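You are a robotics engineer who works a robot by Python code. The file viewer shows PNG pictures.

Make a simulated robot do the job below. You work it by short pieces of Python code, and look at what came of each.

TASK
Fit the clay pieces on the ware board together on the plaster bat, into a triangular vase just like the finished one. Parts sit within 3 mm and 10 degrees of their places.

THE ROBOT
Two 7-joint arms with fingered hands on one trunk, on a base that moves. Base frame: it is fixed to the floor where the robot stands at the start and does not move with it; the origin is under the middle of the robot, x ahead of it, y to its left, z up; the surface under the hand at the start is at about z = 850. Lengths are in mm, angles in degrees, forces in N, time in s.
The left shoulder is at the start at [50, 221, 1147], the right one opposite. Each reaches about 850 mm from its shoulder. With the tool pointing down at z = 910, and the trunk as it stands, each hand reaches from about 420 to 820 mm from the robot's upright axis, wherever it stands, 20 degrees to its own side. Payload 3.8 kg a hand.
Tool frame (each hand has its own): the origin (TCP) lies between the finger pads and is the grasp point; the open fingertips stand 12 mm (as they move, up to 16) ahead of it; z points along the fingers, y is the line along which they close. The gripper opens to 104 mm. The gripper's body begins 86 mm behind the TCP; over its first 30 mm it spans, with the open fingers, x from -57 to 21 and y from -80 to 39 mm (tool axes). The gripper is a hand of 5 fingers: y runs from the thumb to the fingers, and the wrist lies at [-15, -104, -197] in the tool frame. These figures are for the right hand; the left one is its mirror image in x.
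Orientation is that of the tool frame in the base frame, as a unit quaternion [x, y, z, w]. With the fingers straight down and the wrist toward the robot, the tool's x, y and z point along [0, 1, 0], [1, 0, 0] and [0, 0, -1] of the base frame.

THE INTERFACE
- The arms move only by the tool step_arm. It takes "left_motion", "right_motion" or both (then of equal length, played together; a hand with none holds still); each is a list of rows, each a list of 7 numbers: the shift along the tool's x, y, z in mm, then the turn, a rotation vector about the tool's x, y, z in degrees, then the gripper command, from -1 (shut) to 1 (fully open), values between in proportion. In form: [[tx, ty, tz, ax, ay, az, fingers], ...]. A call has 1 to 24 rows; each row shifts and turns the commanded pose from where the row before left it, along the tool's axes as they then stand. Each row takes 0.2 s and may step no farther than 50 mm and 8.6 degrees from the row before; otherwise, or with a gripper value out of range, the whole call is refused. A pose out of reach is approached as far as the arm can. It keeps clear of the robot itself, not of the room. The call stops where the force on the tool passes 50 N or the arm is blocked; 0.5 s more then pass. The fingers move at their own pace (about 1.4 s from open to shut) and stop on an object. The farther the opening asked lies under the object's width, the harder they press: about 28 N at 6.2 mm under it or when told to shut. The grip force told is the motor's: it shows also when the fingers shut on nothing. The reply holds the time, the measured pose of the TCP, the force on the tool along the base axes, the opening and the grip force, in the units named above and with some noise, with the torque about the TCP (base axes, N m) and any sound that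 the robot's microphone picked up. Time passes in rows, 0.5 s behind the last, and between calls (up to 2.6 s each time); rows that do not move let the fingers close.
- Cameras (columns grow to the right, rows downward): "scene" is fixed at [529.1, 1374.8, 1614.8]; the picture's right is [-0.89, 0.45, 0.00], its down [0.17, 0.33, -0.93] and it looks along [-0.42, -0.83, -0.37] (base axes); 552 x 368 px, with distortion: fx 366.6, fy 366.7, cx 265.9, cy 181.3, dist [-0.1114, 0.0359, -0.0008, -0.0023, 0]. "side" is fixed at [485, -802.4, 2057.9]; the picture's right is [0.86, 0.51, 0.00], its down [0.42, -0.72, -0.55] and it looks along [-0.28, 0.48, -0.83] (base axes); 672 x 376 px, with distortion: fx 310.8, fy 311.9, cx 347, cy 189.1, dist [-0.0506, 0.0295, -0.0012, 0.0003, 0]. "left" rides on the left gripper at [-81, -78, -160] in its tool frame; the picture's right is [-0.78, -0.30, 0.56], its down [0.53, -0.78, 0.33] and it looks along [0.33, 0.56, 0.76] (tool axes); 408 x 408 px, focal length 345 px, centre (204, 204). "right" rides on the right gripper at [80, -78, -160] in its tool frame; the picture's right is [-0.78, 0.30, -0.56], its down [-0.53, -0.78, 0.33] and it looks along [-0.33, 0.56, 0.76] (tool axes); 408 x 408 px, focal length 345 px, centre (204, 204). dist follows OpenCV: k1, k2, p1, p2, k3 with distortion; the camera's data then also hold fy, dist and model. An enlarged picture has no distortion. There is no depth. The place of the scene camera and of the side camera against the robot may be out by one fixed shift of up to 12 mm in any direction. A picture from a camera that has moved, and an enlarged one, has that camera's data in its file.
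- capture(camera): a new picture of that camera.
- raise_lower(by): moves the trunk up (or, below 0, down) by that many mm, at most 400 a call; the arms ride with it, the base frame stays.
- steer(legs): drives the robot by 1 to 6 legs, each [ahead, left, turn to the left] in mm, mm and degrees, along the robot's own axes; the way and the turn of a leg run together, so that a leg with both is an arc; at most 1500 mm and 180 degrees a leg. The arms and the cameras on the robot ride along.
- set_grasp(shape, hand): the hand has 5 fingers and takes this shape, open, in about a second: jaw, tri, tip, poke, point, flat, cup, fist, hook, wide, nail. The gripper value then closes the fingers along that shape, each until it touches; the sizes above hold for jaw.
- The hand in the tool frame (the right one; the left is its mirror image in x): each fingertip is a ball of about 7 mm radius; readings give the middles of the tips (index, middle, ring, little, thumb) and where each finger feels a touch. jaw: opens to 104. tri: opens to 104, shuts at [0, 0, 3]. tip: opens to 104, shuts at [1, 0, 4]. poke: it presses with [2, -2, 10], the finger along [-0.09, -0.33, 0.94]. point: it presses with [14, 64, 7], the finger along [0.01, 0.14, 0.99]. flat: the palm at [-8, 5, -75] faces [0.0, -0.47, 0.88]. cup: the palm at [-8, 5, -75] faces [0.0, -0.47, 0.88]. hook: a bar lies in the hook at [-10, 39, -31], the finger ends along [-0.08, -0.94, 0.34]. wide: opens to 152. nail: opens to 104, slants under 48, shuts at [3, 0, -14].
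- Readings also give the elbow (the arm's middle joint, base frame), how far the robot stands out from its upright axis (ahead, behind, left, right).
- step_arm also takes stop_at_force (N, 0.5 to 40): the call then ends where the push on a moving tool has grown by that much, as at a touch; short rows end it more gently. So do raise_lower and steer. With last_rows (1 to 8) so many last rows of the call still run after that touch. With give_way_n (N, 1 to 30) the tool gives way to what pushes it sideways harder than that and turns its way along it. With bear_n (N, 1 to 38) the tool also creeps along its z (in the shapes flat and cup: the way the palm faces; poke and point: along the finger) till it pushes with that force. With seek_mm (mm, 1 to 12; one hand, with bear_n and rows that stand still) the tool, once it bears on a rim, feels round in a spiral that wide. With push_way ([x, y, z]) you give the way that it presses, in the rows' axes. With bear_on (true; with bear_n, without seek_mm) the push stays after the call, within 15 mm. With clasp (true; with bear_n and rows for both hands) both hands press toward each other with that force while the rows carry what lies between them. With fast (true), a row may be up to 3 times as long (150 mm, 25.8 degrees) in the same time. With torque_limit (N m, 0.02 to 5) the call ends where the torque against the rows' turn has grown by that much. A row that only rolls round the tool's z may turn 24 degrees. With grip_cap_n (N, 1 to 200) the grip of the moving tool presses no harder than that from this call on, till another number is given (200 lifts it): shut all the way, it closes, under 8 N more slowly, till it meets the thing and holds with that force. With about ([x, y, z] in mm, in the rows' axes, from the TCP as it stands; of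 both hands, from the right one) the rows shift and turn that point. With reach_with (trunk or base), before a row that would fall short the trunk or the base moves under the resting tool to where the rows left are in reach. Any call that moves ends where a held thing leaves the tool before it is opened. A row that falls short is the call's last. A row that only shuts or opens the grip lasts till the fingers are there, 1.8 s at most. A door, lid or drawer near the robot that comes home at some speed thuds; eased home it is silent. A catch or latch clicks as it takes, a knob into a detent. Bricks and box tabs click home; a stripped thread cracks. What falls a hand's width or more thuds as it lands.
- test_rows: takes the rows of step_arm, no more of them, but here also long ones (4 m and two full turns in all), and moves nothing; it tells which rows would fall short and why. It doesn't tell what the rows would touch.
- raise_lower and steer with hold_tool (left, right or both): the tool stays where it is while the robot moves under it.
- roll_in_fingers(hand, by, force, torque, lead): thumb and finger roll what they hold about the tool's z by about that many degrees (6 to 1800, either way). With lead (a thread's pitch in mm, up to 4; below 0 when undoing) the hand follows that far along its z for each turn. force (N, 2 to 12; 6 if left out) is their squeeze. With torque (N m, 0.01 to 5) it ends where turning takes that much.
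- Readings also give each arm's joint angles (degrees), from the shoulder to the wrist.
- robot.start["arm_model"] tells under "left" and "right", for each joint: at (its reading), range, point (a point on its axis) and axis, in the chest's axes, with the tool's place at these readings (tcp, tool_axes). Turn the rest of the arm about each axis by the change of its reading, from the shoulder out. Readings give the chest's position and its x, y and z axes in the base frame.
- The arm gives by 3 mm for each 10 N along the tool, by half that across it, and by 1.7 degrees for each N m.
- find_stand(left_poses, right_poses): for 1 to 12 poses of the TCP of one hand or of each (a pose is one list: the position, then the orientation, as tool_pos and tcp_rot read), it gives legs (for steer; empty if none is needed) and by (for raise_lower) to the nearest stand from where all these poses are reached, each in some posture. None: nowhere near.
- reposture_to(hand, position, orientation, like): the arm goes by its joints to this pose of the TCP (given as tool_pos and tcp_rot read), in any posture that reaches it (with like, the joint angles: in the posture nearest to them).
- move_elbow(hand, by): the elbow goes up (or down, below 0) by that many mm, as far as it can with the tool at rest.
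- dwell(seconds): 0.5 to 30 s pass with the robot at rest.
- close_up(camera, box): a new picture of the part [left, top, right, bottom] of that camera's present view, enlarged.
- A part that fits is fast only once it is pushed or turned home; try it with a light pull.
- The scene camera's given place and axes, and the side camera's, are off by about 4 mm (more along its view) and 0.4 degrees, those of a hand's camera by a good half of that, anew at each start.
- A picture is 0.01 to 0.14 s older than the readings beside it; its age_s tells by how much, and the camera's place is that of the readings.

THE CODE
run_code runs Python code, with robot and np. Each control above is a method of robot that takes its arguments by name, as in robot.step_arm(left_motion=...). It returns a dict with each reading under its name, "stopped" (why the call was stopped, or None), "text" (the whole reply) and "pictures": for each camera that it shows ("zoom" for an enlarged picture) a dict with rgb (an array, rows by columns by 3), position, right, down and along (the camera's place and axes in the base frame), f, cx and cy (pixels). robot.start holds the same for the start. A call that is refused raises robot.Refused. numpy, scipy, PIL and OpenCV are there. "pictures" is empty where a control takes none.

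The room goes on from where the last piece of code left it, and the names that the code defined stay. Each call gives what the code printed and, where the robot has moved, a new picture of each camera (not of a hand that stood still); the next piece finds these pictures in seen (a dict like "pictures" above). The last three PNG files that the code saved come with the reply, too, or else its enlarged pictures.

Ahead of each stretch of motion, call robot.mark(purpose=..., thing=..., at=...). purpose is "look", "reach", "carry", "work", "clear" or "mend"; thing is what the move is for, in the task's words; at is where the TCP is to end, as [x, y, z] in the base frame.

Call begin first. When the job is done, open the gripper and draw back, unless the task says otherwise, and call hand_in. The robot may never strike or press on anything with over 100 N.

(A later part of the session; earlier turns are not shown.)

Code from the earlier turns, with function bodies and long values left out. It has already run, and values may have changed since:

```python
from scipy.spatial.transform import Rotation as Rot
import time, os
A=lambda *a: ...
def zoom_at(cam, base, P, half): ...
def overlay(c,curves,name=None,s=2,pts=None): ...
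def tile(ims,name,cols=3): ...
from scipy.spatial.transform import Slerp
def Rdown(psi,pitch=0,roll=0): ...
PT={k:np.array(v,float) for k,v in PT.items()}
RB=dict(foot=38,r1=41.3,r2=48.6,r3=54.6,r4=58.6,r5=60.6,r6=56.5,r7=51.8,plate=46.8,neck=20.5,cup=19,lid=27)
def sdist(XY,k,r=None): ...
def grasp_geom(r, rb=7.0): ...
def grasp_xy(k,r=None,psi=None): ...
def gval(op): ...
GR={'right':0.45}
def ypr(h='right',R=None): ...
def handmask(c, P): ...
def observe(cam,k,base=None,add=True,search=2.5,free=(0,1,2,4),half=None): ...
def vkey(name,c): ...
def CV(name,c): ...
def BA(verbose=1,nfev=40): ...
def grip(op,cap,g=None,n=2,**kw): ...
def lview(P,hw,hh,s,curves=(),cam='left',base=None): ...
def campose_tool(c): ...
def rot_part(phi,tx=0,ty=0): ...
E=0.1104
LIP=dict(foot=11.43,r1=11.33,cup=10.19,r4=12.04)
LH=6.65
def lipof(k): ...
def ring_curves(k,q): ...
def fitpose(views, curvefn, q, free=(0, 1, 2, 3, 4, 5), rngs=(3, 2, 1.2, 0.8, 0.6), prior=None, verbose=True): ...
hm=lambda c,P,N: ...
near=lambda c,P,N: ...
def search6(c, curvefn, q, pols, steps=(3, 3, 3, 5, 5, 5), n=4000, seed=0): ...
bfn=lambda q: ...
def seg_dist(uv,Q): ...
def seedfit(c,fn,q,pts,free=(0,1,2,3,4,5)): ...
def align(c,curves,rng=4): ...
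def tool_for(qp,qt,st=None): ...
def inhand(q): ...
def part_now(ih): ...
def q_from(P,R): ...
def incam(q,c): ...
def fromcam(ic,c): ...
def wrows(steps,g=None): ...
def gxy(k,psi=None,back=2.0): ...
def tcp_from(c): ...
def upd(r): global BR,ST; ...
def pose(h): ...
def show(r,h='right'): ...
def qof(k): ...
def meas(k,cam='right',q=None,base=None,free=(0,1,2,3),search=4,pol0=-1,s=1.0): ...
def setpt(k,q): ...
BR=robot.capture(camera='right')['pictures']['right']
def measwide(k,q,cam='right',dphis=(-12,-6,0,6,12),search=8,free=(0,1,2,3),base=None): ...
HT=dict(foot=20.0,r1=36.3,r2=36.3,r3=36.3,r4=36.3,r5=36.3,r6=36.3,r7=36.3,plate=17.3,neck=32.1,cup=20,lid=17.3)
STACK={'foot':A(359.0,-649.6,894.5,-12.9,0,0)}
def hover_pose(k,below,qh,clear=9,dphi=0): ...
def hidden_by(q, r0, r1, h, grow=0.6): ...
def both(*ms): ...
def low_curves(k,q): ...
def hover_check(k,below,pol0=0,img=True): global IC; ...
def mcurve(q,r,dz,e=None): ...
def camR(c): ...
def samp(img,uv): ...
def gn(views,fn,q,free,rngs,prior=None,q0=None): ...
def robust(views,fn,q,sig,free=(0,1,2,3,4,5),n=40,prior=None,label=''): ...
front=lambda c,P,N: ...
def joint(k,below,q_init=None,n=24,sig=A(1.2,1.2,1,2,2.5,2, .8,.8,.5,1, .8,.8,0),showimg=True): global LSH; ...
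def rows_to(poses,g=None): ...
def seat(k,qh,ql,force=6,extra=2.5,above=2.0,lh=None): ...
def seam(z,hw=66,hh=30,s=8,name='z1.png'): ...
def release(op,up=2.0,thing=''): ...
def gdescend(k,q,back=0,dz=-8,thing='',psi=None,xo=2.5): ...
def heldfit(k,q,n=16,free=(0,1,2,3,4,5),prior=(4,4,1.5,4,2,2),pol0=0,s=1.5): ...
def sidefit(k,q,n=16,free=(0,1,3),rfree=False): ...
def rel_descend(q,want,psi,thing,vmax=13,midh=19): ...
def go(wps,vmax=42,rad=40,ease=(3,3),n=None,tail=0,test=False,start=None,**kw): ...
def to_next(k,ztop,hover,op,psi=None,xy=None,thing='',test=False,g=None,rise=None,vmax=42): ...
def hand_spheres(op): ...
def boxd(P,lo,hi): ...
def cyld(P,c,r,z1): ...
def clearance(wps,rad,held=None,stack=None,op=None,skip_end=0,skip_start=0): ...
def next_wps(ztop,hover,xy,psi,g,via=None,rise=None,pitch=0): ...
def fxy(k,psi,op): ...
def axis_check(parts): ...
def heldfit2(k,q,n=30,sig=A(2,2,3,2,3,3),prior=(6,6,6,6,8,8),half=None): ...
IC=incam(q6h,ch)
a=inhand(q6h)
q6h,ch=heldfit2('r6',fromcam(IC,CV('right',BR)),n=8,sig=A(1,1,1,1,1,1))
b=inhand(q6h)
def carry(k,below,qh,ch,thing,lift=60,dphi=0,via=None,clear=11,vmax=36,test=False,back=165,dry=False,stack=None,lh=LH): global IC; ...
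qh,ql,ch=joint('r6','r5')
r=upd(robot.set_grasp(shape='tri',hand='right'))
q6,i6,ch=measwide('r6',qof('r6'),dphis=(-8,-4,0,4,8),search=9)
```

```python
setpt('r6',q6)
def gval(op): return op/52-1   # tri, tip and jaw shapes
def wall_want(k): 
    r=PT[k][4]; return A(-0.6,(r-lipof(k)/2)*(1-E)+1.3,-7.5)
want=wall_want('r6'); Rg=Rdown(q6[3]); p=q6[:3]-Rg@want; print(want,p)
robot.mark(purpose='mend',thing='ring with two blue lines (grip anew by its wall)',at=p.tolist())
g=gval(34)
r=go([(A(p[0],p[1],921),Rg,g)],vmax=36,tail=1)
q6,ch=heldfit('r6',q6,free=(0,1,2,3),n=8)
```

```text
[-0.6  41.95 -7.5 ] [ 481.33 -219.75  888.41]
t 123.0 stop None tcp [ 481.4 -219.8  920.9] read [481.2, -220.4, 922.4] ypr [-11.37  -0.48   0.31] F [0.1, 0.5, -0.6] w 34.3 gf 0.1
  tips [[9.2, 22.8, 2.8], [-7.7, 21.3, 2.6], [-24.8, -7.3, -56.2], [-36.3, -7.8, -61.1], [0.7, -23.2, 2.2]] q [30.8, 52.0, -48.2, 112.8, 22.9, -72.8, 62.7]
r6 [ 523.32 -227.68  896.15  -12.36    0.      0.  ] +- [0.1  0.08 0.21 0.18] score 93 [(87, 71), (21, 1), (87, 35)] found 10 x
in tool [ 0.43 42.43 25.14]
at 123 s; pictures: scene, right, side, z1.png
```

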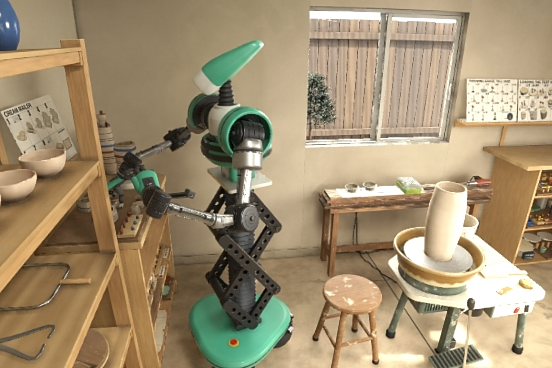

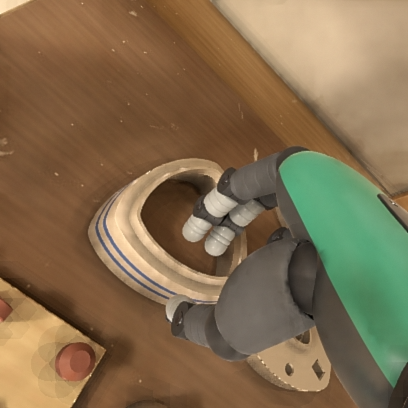

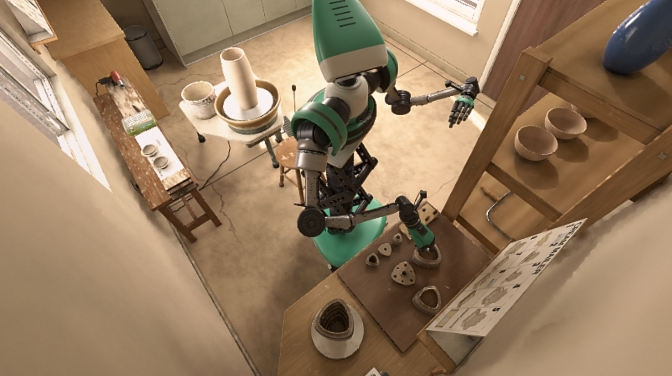

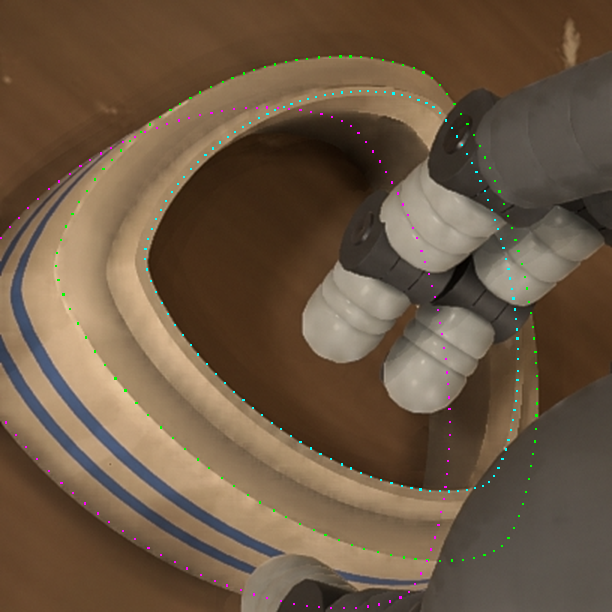

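```python
def rel_descend(q,want,psi,thing,vmax=13,midh=19,purpose='reach',pitch=0):
    R=Rdown(psi,pitch); p=q[:3]-R@np.array(want,float) if pitch==0 else q[:3]-Rdown(psi)@np.array(want,float); pt,Rt=pose('right')
    robot.mark(purpose=purpose,thing=thing,at=p.tolist())
    mid=p.copy(); mid[2]=min(pt[2]-2,max(q[2]+midh,(pt[2]+p[2])/2))
    return go([(mid,R,GR['right']),(p,R,GR['right'])],vmax=vmax,rad=(5,),ease=(2,3))
r=rel_descend(q6,(0.7,42,-9),q6[3],'ring with two blue lines',purpose='mend')
r=grip(0,24,n=3)
def lipcal(k,q,c):
    fn=lambda x:[mcurve(x[:6],PT[k][4],0),mcurve(x[:6],PT[k][4]-x[6],LH),mcurve(x[:6],x[7],-HT[k])]
    x=robust([(c,[(0,0,hm),(1,1,hm),(2,0,front)],0.12)],fn,np.r_[q,lipof(k),RB[k]],A(.5,.5,.3,.5,0,0,.6,.4),free=(0,1,2,3,6,7),n=12,label='lip'); return x
x=lipcal('r6',q6,ch); LIP['r6']=x[6]; RB['r6']=x[7]
q6h,ch=heldfit2('r6',q6,n=12,sig=A(1.5,1.5,1,1.5,1,1))
```

```text
t 124.3 stop None tcp [ 482.2 -218.6  886.2] read [480.0, -220.6, 886.4] ypr [-12.33   0.2   -0.04] F [-0.2, 0.2, -0.1] w 34.8 gf 0.0
  tips [[9.1, 24.4, 3.8], [-8.8, 23.6, 4.4], [-24.2, -8.4, -55.4], [-36.2, -8.7, -62.7], [0.2, -25.7, 2.1]] q [29.0, 49.5, -49.8, 108.5, 19.5, -70.2, 63.9]
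t 126.6 stop None tcp [ 482.2 -218.7  885.8] read [480.0, -220.7, 886.0] ypr [-12.35   0.29  -0.03] F [0.02, 0.01, -0.01] w 0.1 gf 23.3
  tips [[8.1, 5.0, 3.7], [-6.3, 5.6, 3.7], [-23.9, -7.4, -62.4], [-35.6, -8.4, -68.8], [-0.3, -9.9, 3.5]] q [29.0, 49.5, -49.8, 108.5, 19.6, -70.3, 63.9]
  > right_touch: [[9.3, 2.1, 1.3], [-6.3, 2.0, 3.4], -, -, [1.0, -6.5, 3.3]]
lip [ 522.13 -227.07  897.41  -11.84    0.      0.     12.35   56.  ] +- [0.14 0.11 0.22 0.16 0.06 0.12] score 138 [(87, 48), (89, 81), (20, 20)] found 18 x
r6 [ 523.82 -223.9   897.44   -9.4     0.44   -0.12] +- [0.11 0.08 0.16 0.18 0.14 0.1 ] score 125 [(79, 47), (19, 17), (71, 71)] found 9 x
in tool [  3.84  41.71 -11.81]
at 127 s; pictures: scene, right, side, z1.png
```

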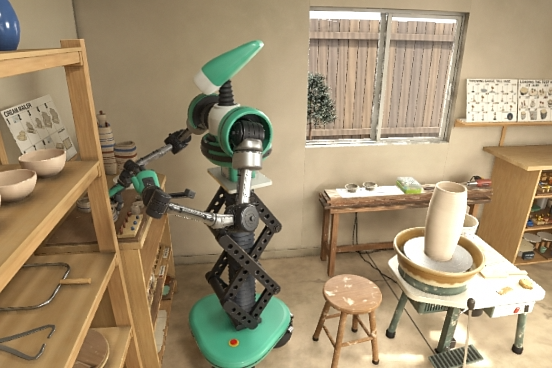

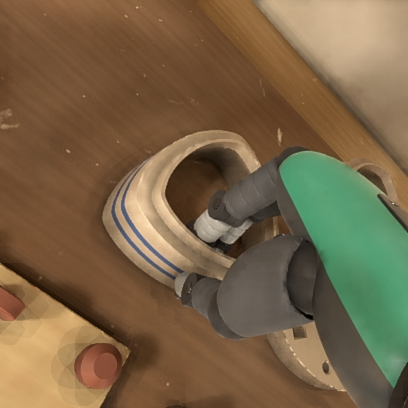

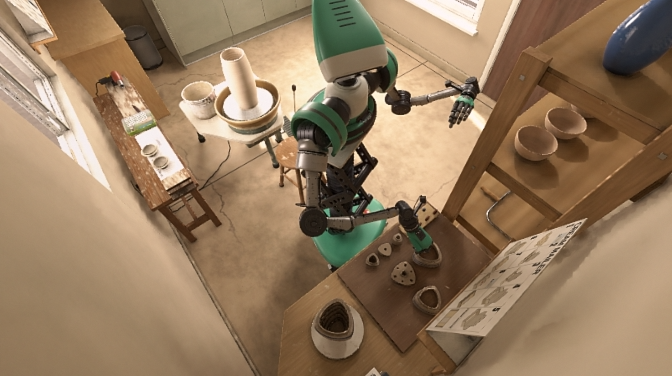

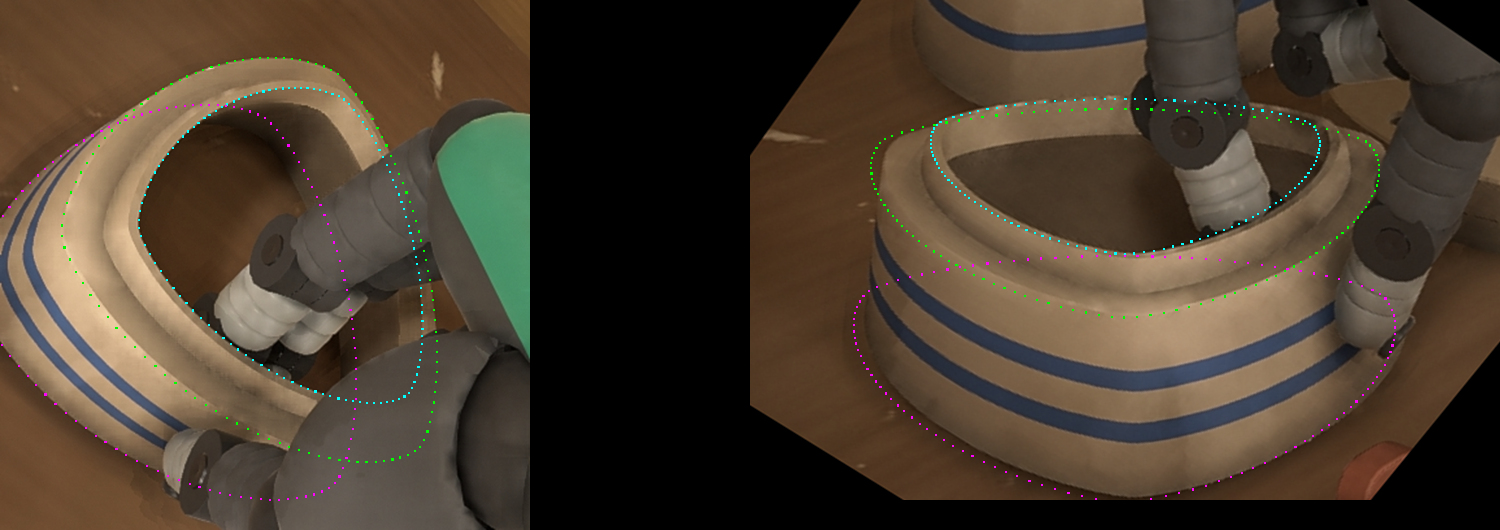

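```python
robot.mark(purpose='carry',thing='ring with two blue lines onto the stack',at=[317,-643,1098])
pt,Rt=pose('right'); IC=incam(q6h,ch)
r=go([(pt+A(0,0,22),Rt,GR['right'])],vmax=10,ease=(2,2),tail=2)
q6h,ch=heldfit2('r6',fromcam(IC,CV('right',BR)),n=24,sig=A(2,2,2,2,3,3))
```

```text
t 128.0 stop None tcp [ 481.8 -219.8  907.1] read [481.6, -219.4, 907.9] ypr [-12.39   0.39  -0.05] F [-0.42, 0.26, -1.25] w 0.3 gf 24.1
  tips [[4.5, 5.5, 4.1], [-7.6, 5.3, 2.4], [-24.6, -4.0, -66.2], [-36.7, -5.0, -71.0], [-0.3, -9.9, 3.5]] q [31.1, 51.0, -49.8, 110.9, 22.0, -72.6, 63.9]
  > right_touch: [[6.5, 3.6, 1.5], [-8.2, 1.1, 2.8], -, -, [0.3, -5.1, 3.0]]
r6 [ 521.86 -232.71  918.78  -18.49   -0.18    0.06] +- [0.12 0.07 0.18 0.18 0.13 0.12] score 122 [(69, 42), (25, 25), (64, 64)] found 3 x
in tool [ -4.07  41.79 -11.92]
at 128 s; pictures: scene, right, side, z1.png
```

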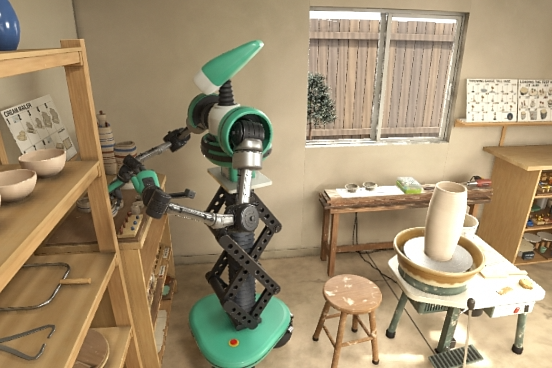

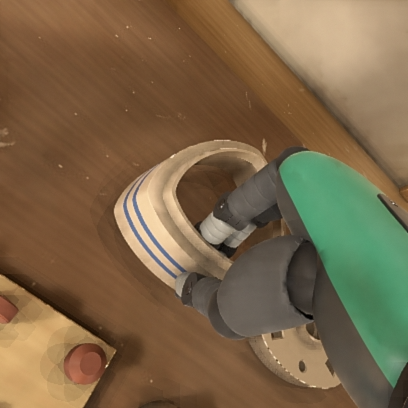

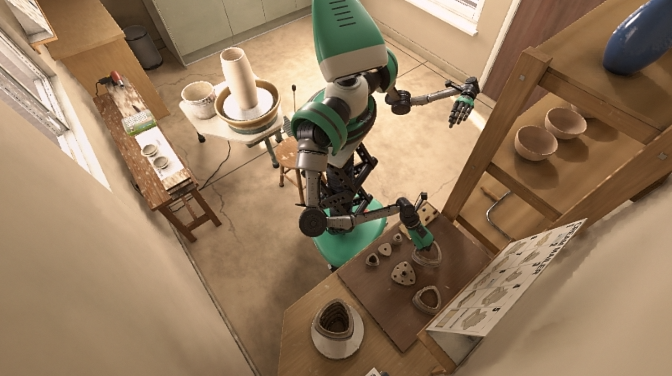

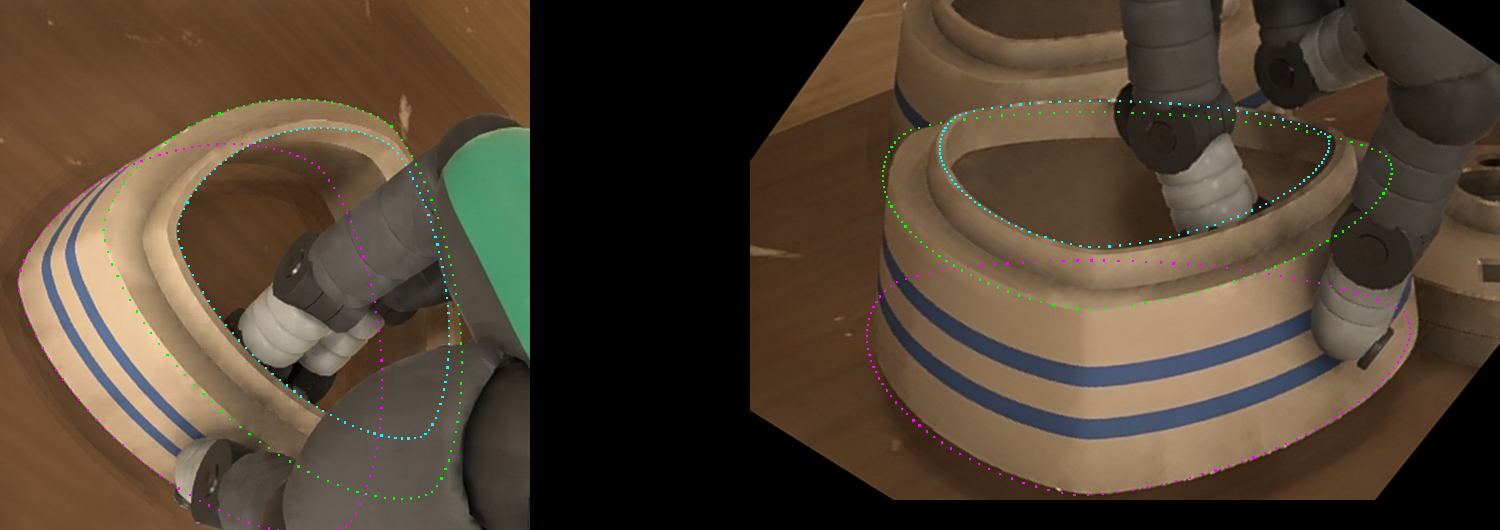

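```python
r=carry('r6','r5',q6h,ch,'ring with two blue lines onto the stack',lift=40,vmax=33,test=True)
assert r['stopped'] is None
q=fromcam(IC,CV('right',BR)); q,_=heldfit2('r6',q,n=16,sig=A(2,2,1,3,2,2))
qh,ql,ch=joint('r6','r5',q); print('in tool',inhand(qh)[0])
```

```text
clearance {'shelf': 114, 'post': 115, 'rail': 115, 'model': 119, 'stack': 11} ypr [-5.5   0.37  0.14]
t 132.9 stop None tcp [ 317.9 -643.4 1117.2] read [317.3, -642.8, 1117.9] ypr [-5.49  0.49  0.06] F [0.05, 0.05, -1.9] w 1.0 gf 24.4
  tips [[9.1, 5.8, 4.2], [-14.3, 5.8, 4.5], [-24.6, -4.0, -66.2], [-36.7, -5.0, -71.0], [-5.4, -9.7, 1.8]] q [56.1, 119.0, -67.3, 92.9, 121.5, -46.3, -25.8]
  > right_touch: [[9.4, 4.1, -1.8], [-14.7, 1.6, 3.1], -, -, [-3.1, -6.0, 2.4]]
r6 [ 359.34 -646.89 1127.73   -1.22   -2.25    1.17] +- [0.12 0.08 0.19 0.23 0.18 0.12] score 93 [(63, 23), (18, 17), (63, 61)] found 9 x
in tool [  0.49  41.48 -10.93]
joint [ 359.91 -647.08 1126.9    -0.89   -2.09    1.36  359.56 -652.84 1074.45  -11.19   -0.55   -0.71   35.93] +- [0.14 0.07 0.22 0.21 0.1  0.09 0.12 0.1  0.22 0.2  0.13 0.26 0.1 ] score 359 [(66, 15), (28, 27), (59, 42), (27, 19), (59, 56), (61, 51), (50, 50), (70, 66), (70, 69), (84, 70)] found 5 x
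held [ 359.47 -646.94 1127.55   -1.2    -2.29    1.2 ] low [ 359.2  -652.77 1075.24  -11.33] leftshift [-0.37  0.11] H 35.76 rel [ 0.27  5.83 52.31]
in tool [  0.45  41.62 -10.75]
at 133 s; pictures: scene, right, side, z1.png
```

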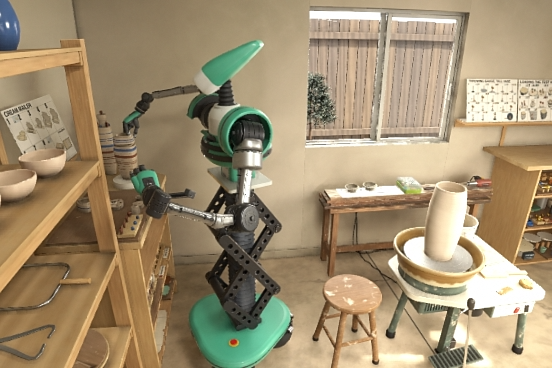

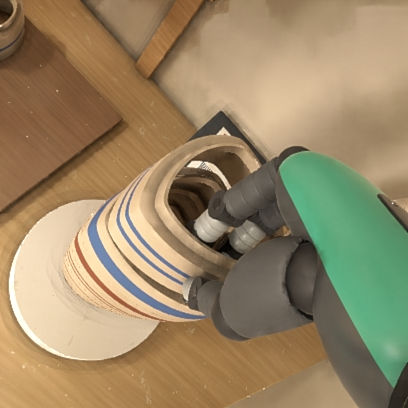

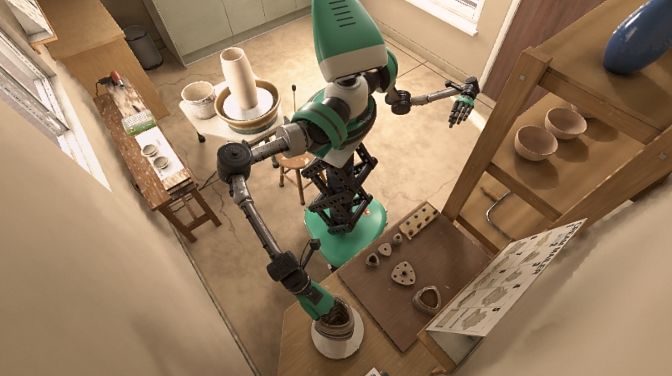

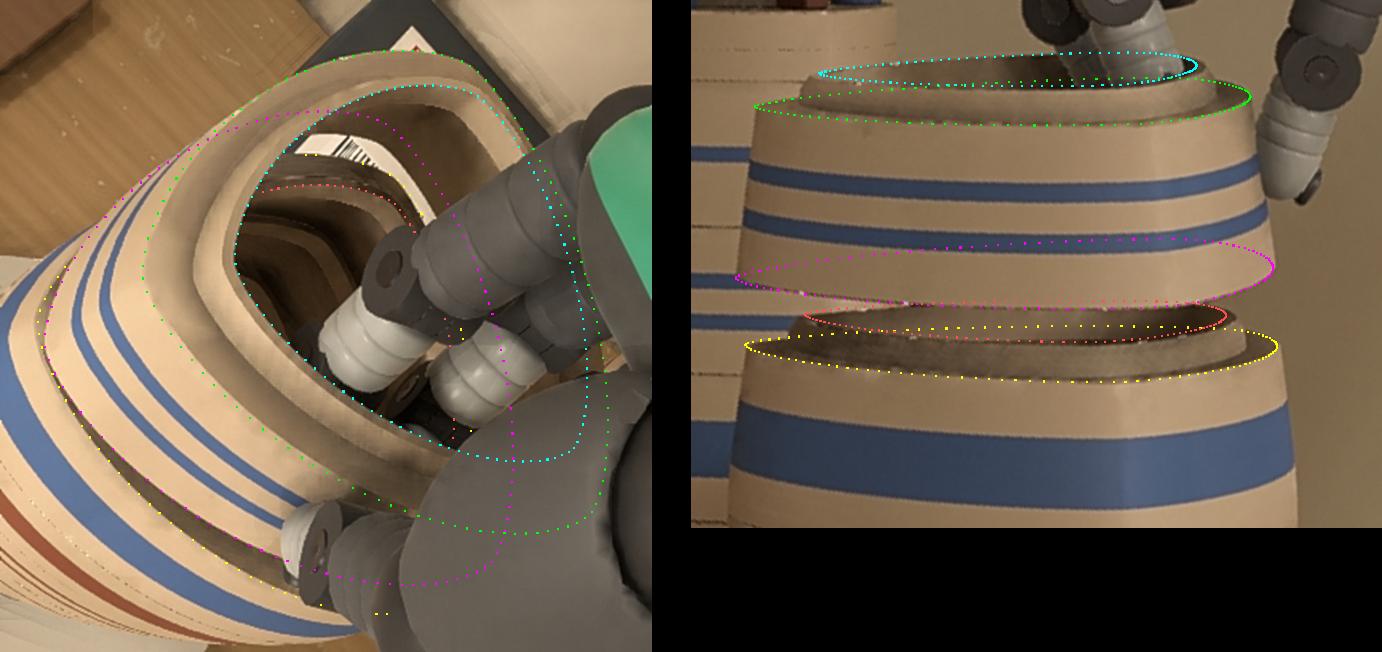

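```python
def square_up(k,qh,ql,ch,above,n=3,lh=LH):
    global IC
    IC=incam(qh,ch); t=A(ql[0],ql[1],ql[2]+HT[k]+lh+above,ql[3],0,0)
    fs={1:(1,),2:(0.55,1),3:(0.3,0.75,1),4:(0.2,0.55,0.85,1)}[n]
    r=upd(robot.step_arm(right_motion=rows_to([tool_for(qh,qh+(t-qh)*f) for f in fs+(1,)]))); show(r); return r
STACK['r5']=ql
r=square_up('r6',qh,ql,ch,3.5,n=4)
qh,ql,ch=joint('r6','r5',n=14); print('in tool',inhand(qh)[0])
```

```text
t 134.4 stop None tcp [ 319.2 -641.1 1111.2] read [318.3, -642.0, 1112.6] ypr [-15.63  -0.91   2.31] F [-0.1, -0.4, -1.2] w 0.3 gf 24.2
  tips [[8.5, 6.5, 4.7], [-10.1, 6.3, 4.2], [-24.6, -4.0, -66.2], [-36.7, -5.0, -71.0], [-1.6, -10.2, 2.6]] q [52.3, 121.5, -67.4, 96.9, 118.1, -39.1, -12.0]
  > right_touch: [[9.4, 5.7, -1.2], [-9.3, 2.0, 2.8], -, -, [-1.0, -5.1, 2.5]]
joint [ 359.35 -655.69 1121.69  -17.68    0.37   -1.04  358.51 -652.15 1074.75  -10.96   -1.24   -0.2    35.74] +- [0.13 0.08 0.2  0.21 0.09 0.09 0.1  0.1  0.2  0.2  0.14 0.24 0.1 ] score 348 [(72, 22), (26, 21), (44, 39), (24, 19), (58, 55), (71, 58), (58, 49), (67, 63), (67, 64), (99, 84)] found 12 x
held [ 359.39 -655.72 1121.61  -17.66    0.38   -1.05] low [ 358.55 -652.17 1074.66  -10.95] leftshift [-1.22 -0.33] H 35.75 rel [ 0.85 -3.54 46.94]
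in tool [-2.84 42.84 -9.89]
at 134 s; pictures: scene, right, side, z1.png
```

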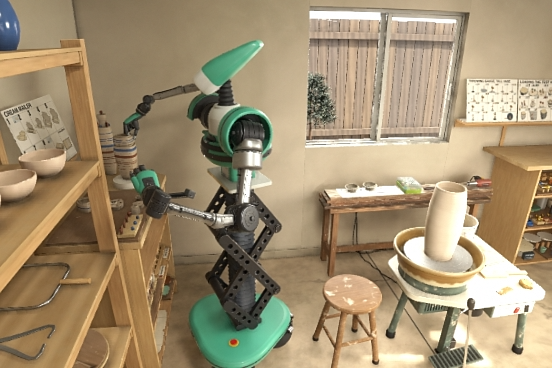

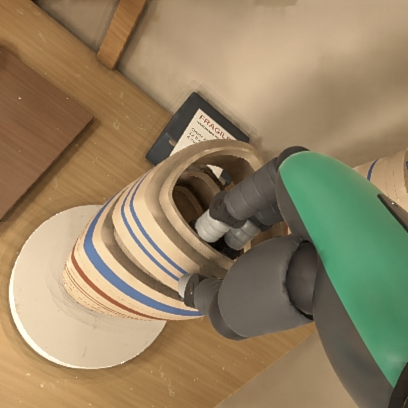

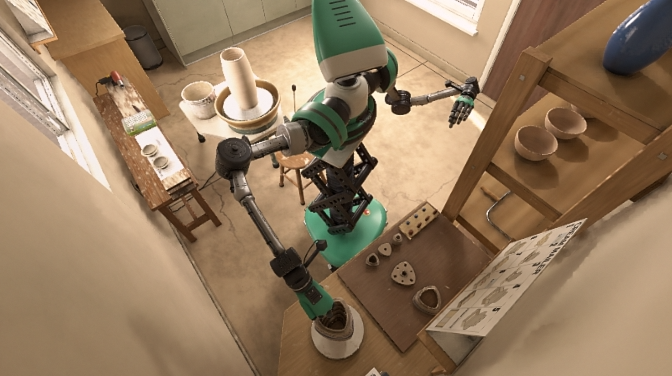

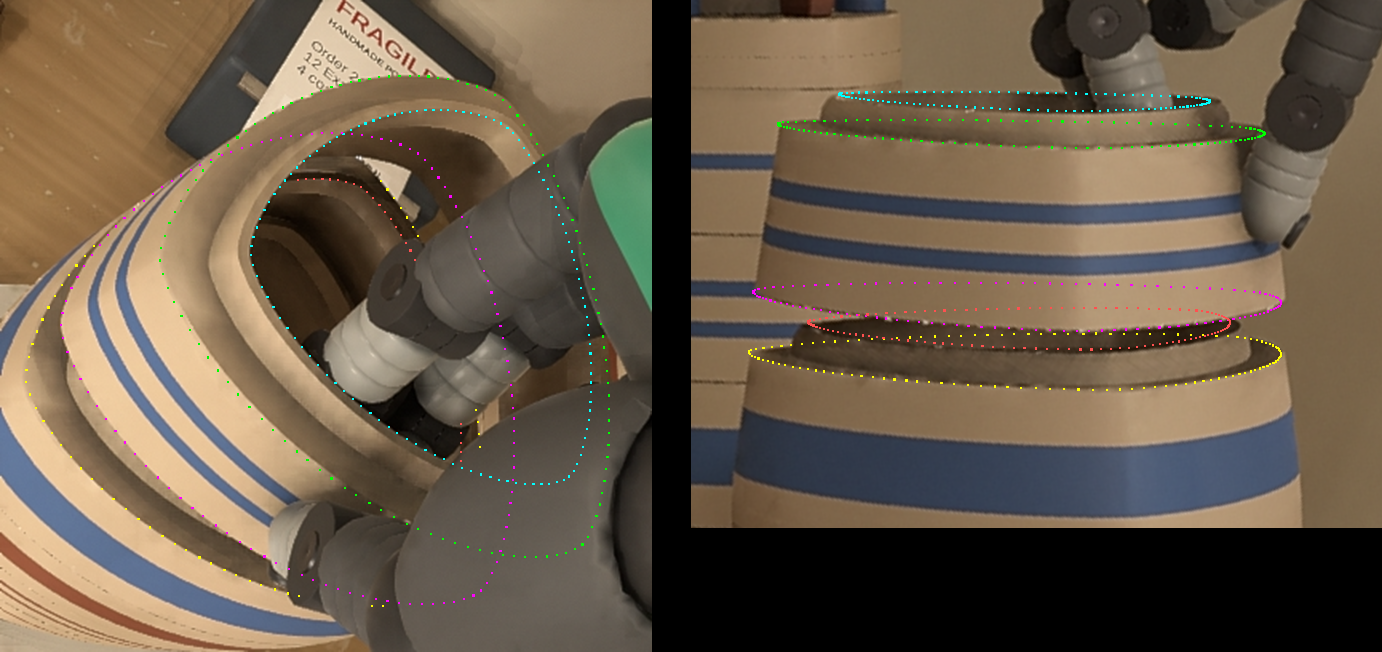

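```python
IC=incam(qh,ch); STACK['r5']=ql
def watch(k,label=''):
    global IC
    fn0=lambda q: [ring_curves(k,q)[0],ring_curves(k,q)[-1],mcurve(q,RB[k],-HT[k])]
    q=fromcam(IC,CV('right',BR)); ch=CV('right',zoom_at('right',BR,fn0(q)[0][0],12))
    q=robust([(ch,[(0,0,hm),(2,0,front),(1,1,hm)],0.12)],fn0,q,A(1.5,2.5,1,4,1.5,1.5),n=14,prior=(6,6,3,8,5,5),label=label); IC=incam(q,ch); return q
r=grip(0,13,n=3); q=watch('r6')
for i in range(2):
    r=upd(robot.dwell(seconds=0.5)); print(r['clock'],r['right_fingertips'][:2],r['right_fingertips'][4],r['right_finger_force']); q=watch('r6')
seam(1085,hw=72,hh=42,s=6)
```

```text
t 135.5 stop None tcp [ 319.3 -641.  1111.3] read [318.4, -642.0, 1112.8] ypr [-15.59  -0.9    2.27] F [-0.23, 0.05, -1.48] w 0.3 gf 13.3
  tips [[10.4, 6.1, 5.3], [-8.9, 6.2, 3.5], [-24.6, -4.0, -66.2], [-36.7, -5.0, -71.0], [1.6, -11.0, 3.5]] q [52.3, 121.5, -67.4, 96.9, 118.1, -39.2, -12.0]
  > right_touch: [[11.2, 4.2, -1.3], [-10.3, 1.1, 2.4], -, -, [2.6, -5.9, 3.1]]
 [ 359.42 -653.23 1122.59  -20.22    5.31   -2.82] +- [0.14 0.1  0.22 0.23 0.15 0.13] score 89 [(71, 34), (15, 13), (57, 56)] found 6 x
136.0 [[9.7, 6.9, 4.2], [-10.8, 5.2, 4.0]] [1.6, -11.0, 3.5] 13.2
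 [ 359.15 -652.49 1122.7   -19.26    5.31   -2.87] +- [0.14 0.1  0.21 0.23 0.14 0.13] score 92 [(71, 36), (17, 16), (57, 56)] found 14 x
136.5 [[9.7, 6.9, 4.2], [-10.8, 5.2, 4.0]] [1.6, -11.0, 3.5] 13.3
 [ 359.2  -652.78 1122.56  -18.7     5.34   -2.67] +- [0.15 0.1  0.22 0.23 0.14 0.13] score 87 [(72, 32), (21, 15), (58, 55)] found 13 x
at 136 s; pictures: scene, side, z1.png
```

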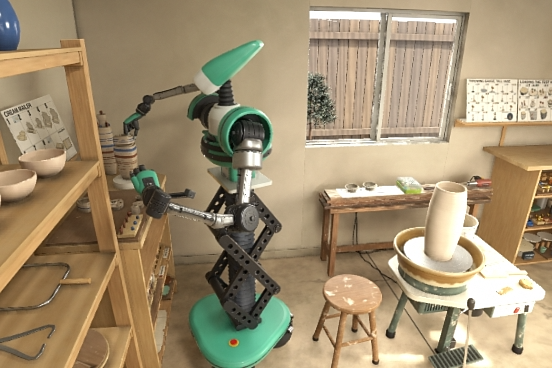

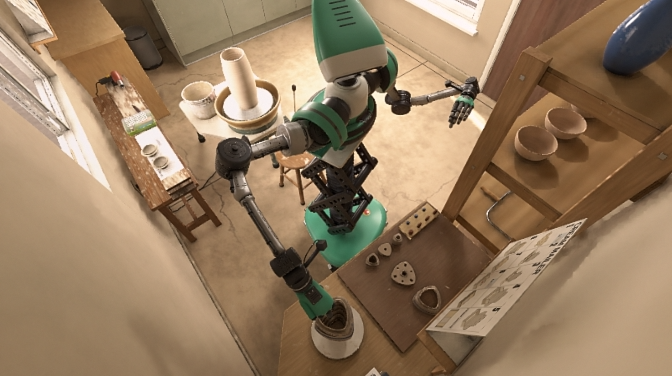

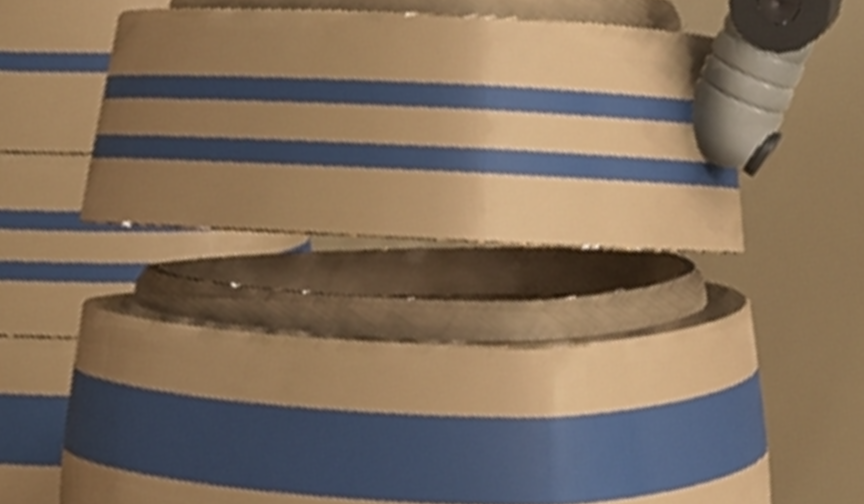

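```python
qh,ql,ch=joint('r6','r5',n=10,showimg=False); STACK['r5']=ql
r=square_up('r6',qh,ql,ch,3.0,n=3)
qh,ql,ch=joint('r6','r5',n=14); print('in tool',inhand(qh)[0])
```

```text
joint [ 359.44 -652.93 1122.27  -18.59    5.18   -2.58  358.78 -652.16 1074.76  -11.      0.73   -0.91   35.86] +- [0.12 0.08 0.16 0.21 0.09 0.09 0.1  0.11 0.18 0.22 0.14 0.22 0.11] score 337 [(72, 34), (27, 24), (35, 32), (18, 18), (61, 58), (71, 66), (49, 34), (70, 40), (68, 68), (83, 66)] found 12 x
held [ 359.41 -652.9  1122.3   -18.58    5.31   -2.64] low [ 358.73 -652.15 1074.88  -11.03] leftshift [ 0.81 -0.79] H 35.81 rel [ 0.68 -0.75 47.42]
t 137.4 stop None tcp [ 317.2 -647.4 1110.6] read [316.6, -647.5, 1112.1] ypr [-8.18  0.55 -3.28] F [-0.3, 0.0, -1.3] w 1.5 gf 12.9
  tips [[9.9, 5.2, 3.6], [-10.1, 6.6, 4.5], [-24.6, -4.0, -66.2], [-36.7, -5.0, -71.0], [1.2, -11.0, 2.7]] q [53.1, 120.4, -66.8, 95.9, 116.4, -41.7, -20.1]
  > right_touch: [[10.5, 4.0, -1.4], [-10.8, 1.8, 4.2], -, -, [0.8, -5.9, 3.2]]
joint [ 359.49 -650.91 1119.91   -7.77    1.7     1.37  358.98 -652.25 1075.27  -11.61   -0.73    0.43   35.84] +- [0.12 0.08 0.17 0.17 0.09 0.08 0.12 0.13 0.19 0.25 0.15 0.23 0.1 ] score 355 [(74, 33), (29, 29), (45, 29), (21, 14), (63, 63), (65, 55), (48, 48), (70, 68), (59, 54), (93, 79)] found 16 x
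held [ 359.38 -650.85 1120.07   -7.85    1.74    1.39] low [ 358.83 -652.5  1075.51  -11.22] leftshift [-0.67  0.65] H 35.79 rel [ 0.56  1.64 44.56]
in tool [ 2.03 42.16 -9.98]
at 137 s; pictures: scene, right, side, z1.png
```

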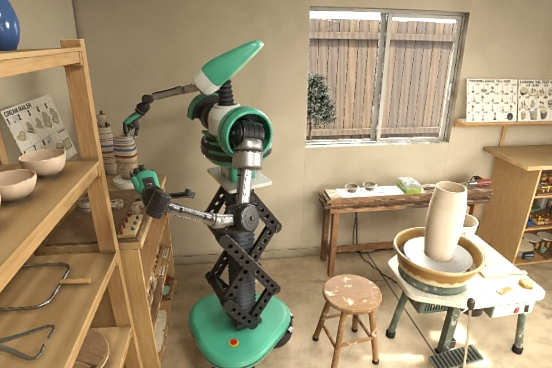

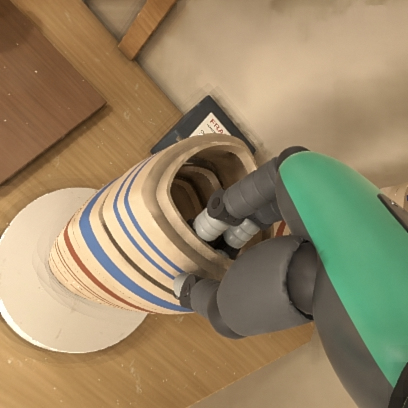

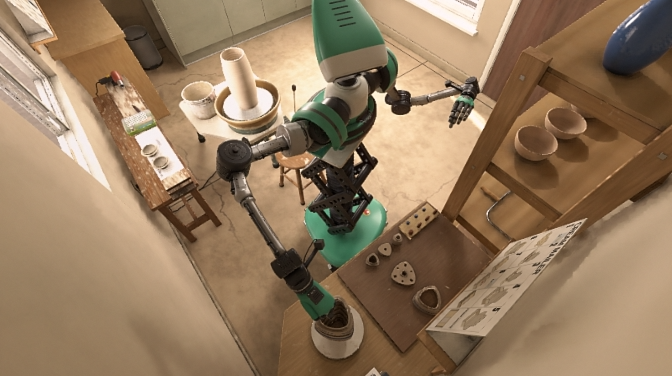

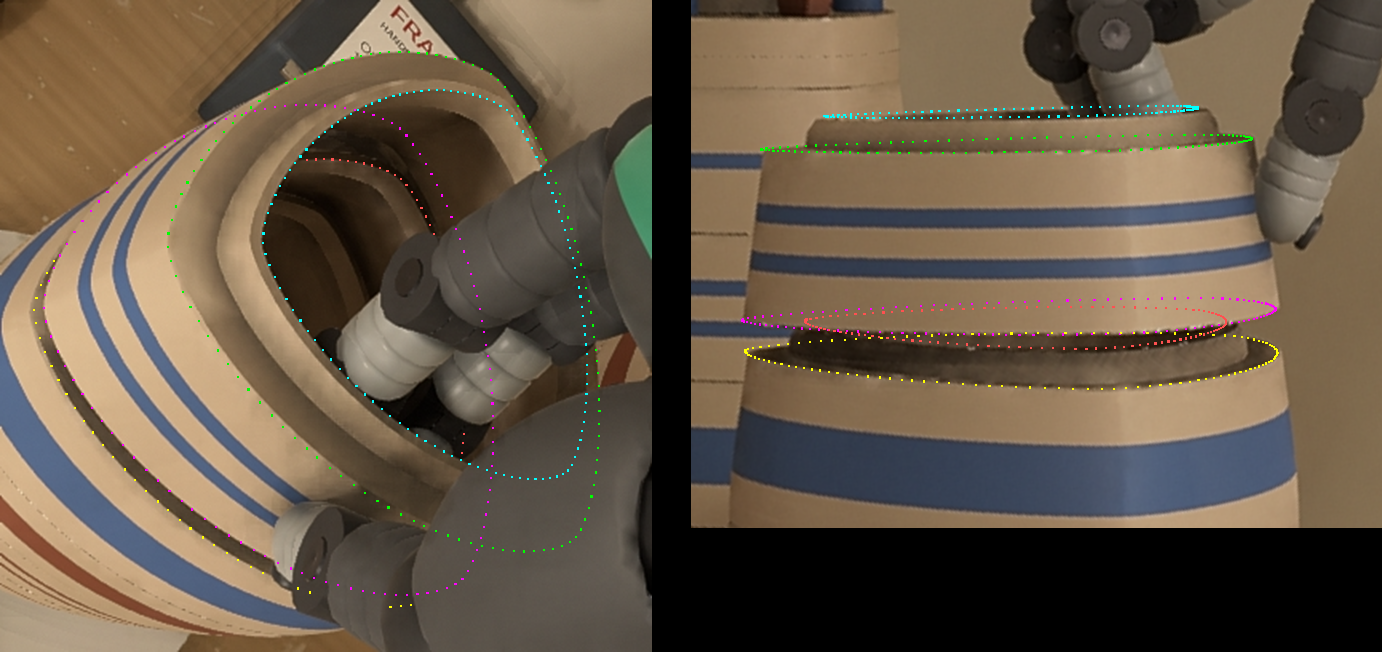

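```python
IC=incam(qh,ch); STACK['r5']=ql
r=seat('r6',qh,ql,force=4,extra=3,above=1.8)
q=watch('r6'); seam(1085,hw=72,hh=42,s=6)
```

```text
t 139.2 stop stopped in row 5 (right hand): the force on the tool changed by as much as was asked; the commanded pose now lies on the row's line, as far along as the tool got tcp [ 316.4 -646.  1100. ] read [315.8, -645.7, 1099.7] ypr [-11.28  -1.21  -4.69] F [0.2, -0.6, -0.6] w 0.5 gf 13.0
  tips [[8.8, 6.0, 4.1], [-10.1, 6.6, 4.5], [-24.6, -4.0, -66.2], [-36.7, -5.0, -71.0], [-1.3, -11.2, 2.5]] q [51.2, 122.2, -68.2, 99.6, 112.6, -35.5, -14.1]
  > right_touch: [[9.7, 2.7, -0.2], [-11.2, 2.2, 4.4], -, -, [0.1, -6.2, 4.0]]
  > stopped in row 5 (right hand): the force on the tool changed by as much as was asked; the commanded pose now lies on the row's line, as far along as the tool got
part by rigid grip [ 358.09 -651.39 1110.65  -10.89    0.09   -0.15] above seat -0.56
 [ 361.26 -653.34 1106.44   -8.82    0.61   -3.22] +- [0.32 0.23 0.41 0.25 0.16 0.23] score 76 [(73, 31), (3, 3), (62, 55)] found 5 x
at 139 s; pictures: scene, right, side, z1.png
```

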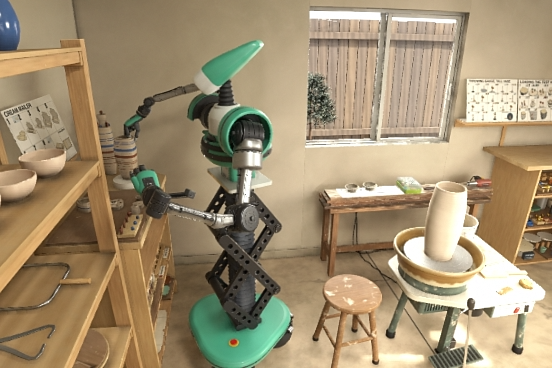

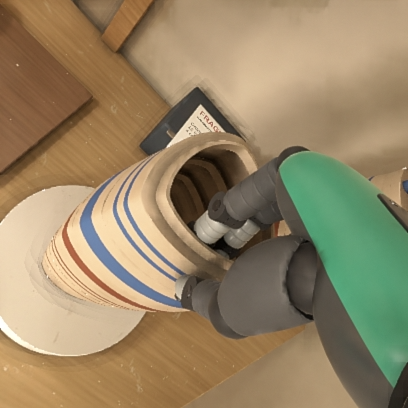

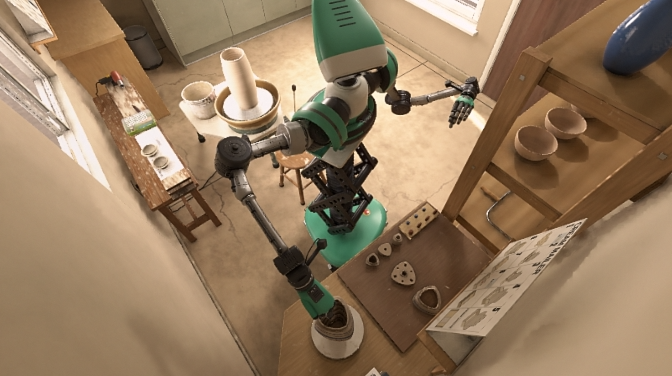

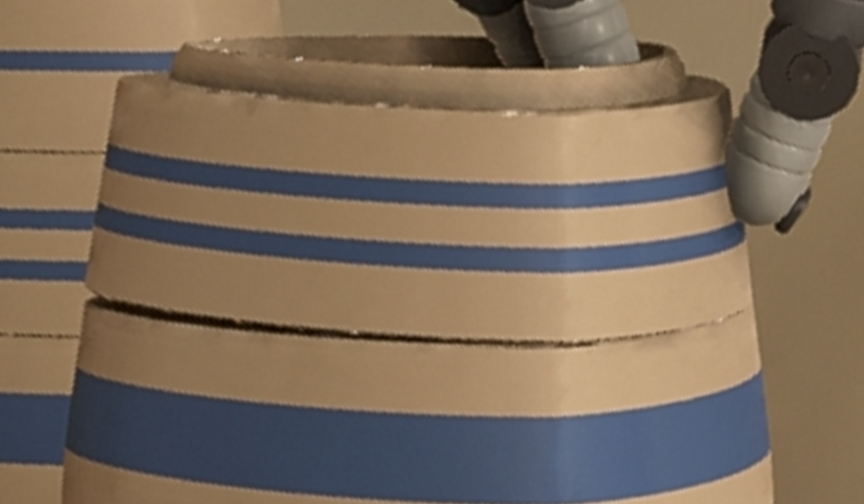

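```python
def release(op,up=0.0,thing='',slow=False):
    pt,Rt=pose('right'); robot.mark(purpose='clear',thing=thing,at=(pt+A(0,0,40)).tolist())
    g=gval(op); rows=(wrows([(0,0,up)]) if up else [])+wrows([(0,0,0)],g)
    r=upd(robot.step_arm(right_motion=rows)); GR['right']=g; show(r); return r
r=release(32,0,'ring with two blue lines')
seam(1085,hw=72,hh=42,s=6)
```

```text
t 141.1 stop None tcp [ 314.9 -646.4 1099.9] read [314.3, -646.7, 1100.1] ypr [-11.24  -1.13  -4.7 ] F [0.11, -0.16, 0.19] w 29.3 gf 0.1
  tips [[9.1, 23.3, 5.1], [-8.9, 23.3, 4.3], [-24.3, -5.8, -55.8], [-35.8, -8.0, -61.4], [-0.2, -23.8, 3.1]] q [51.3, 122.4, -68.4, 99.8, 112.7, -35.3, -14.3]
at 141 s; pictures: scene, right, side, z1.png
```

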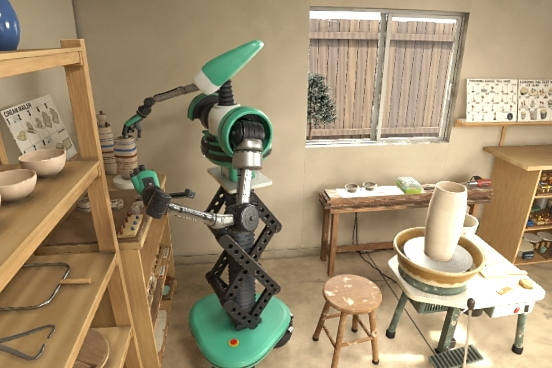

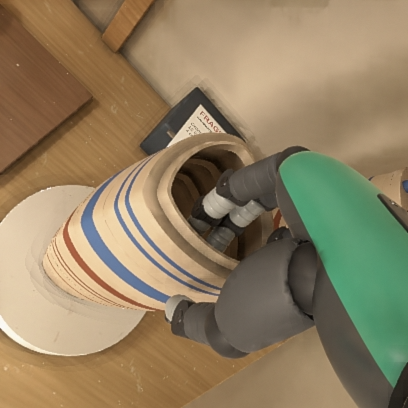

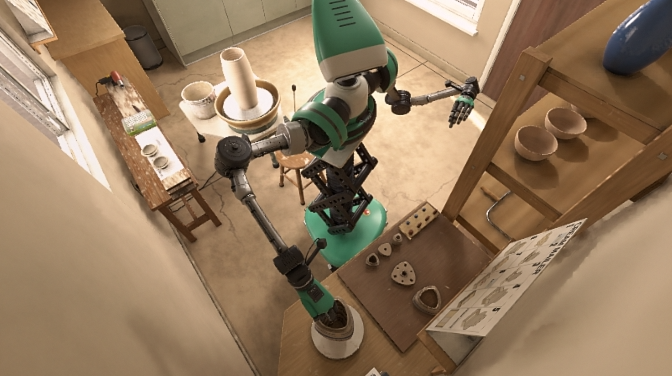

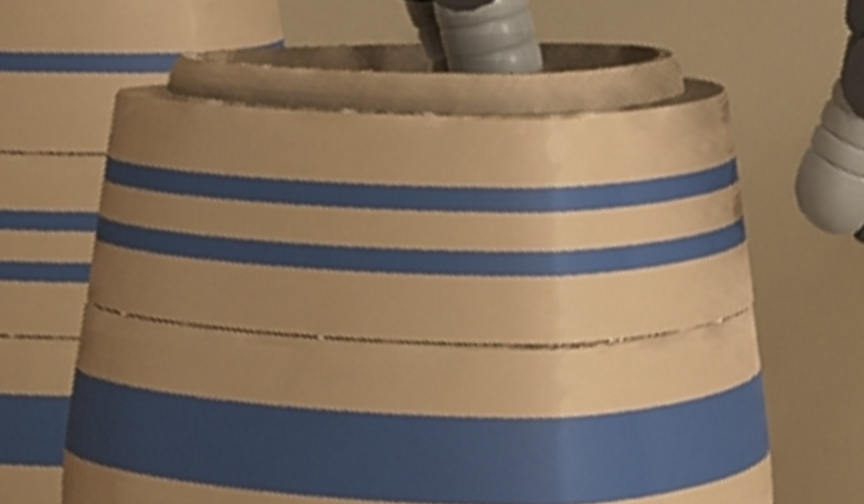

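```python
STACK['r6']=A(358.8,-652.0,1110.5,-11.2,0,0); LIP['r7']=12.4
want=wall_want('r7'); q7=qof('r7'); Rg=Rdown(q7[3]); p=q7[:3]-Rg@want
wps,rad=next_wps(1110.5,921,p[:2],q7[3],gval(31),rise=1142); print(clearance(wps,rad,stack=[(68,1075),(58,1118)],op=40))
robot.mark(purpose='reach',thing='ring with one blue line',at=p.tolist())
r=go(wps,rad=rad,vmax=42,test=True,tail=1)
q7,i7,ch=measwide('r7',q7,dphis=(0,),search=6); x=lipcal('r7',q7,ch); LIP['r7']=x[6]; RB['r7']=x[7]; q7=x[:6]; print('in tool',inhand(q7)[0])
overlay(ch,[c[0] for c in ring_curves('r7',q7)],'z1.png',1.3)
```

```text
{'shelf': 54, 'post': 213, 'rail': 204, 'model': 147, 'stack': -31}
t 144.6 stop None tcp [ 564.8 -373.2  919.4] read [563.1, -372.7, 919.8] ypr [-30.24  -0.06  -0.39] F [0.7, 0.2, 1.2] w 29.2 gf 0.1
  tips [[9.1, 23.3, 5.1], [-8.9, 23.3, 4.3], [-25.0, -7.7, -56.0], [-35.8, -8.0, -61.4], [-0.2, -23.8, 3.1]] q [32.9, 46.6, -33.7, 87.0, 23.9, -70.5, 54.6]
fit [ 596.61 -390.39  895.48  -30.38    0.      0.  ] +- [0.1  0.16 0.28 0.26] [(51, 44), (86, 54)]
lip [ 598.31 -393.87  891.35  -29.66    0.      0.     11.08   53.04] +- [0.08 0.15 0.25 0.17 0.05 0.11] score 138 [(87, 59), (91, 88), (22, 20)] found 18 x
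in tool [-0.81 39.36 28.13]
at 145 s; pictures: scene, right, side, z1.png
```

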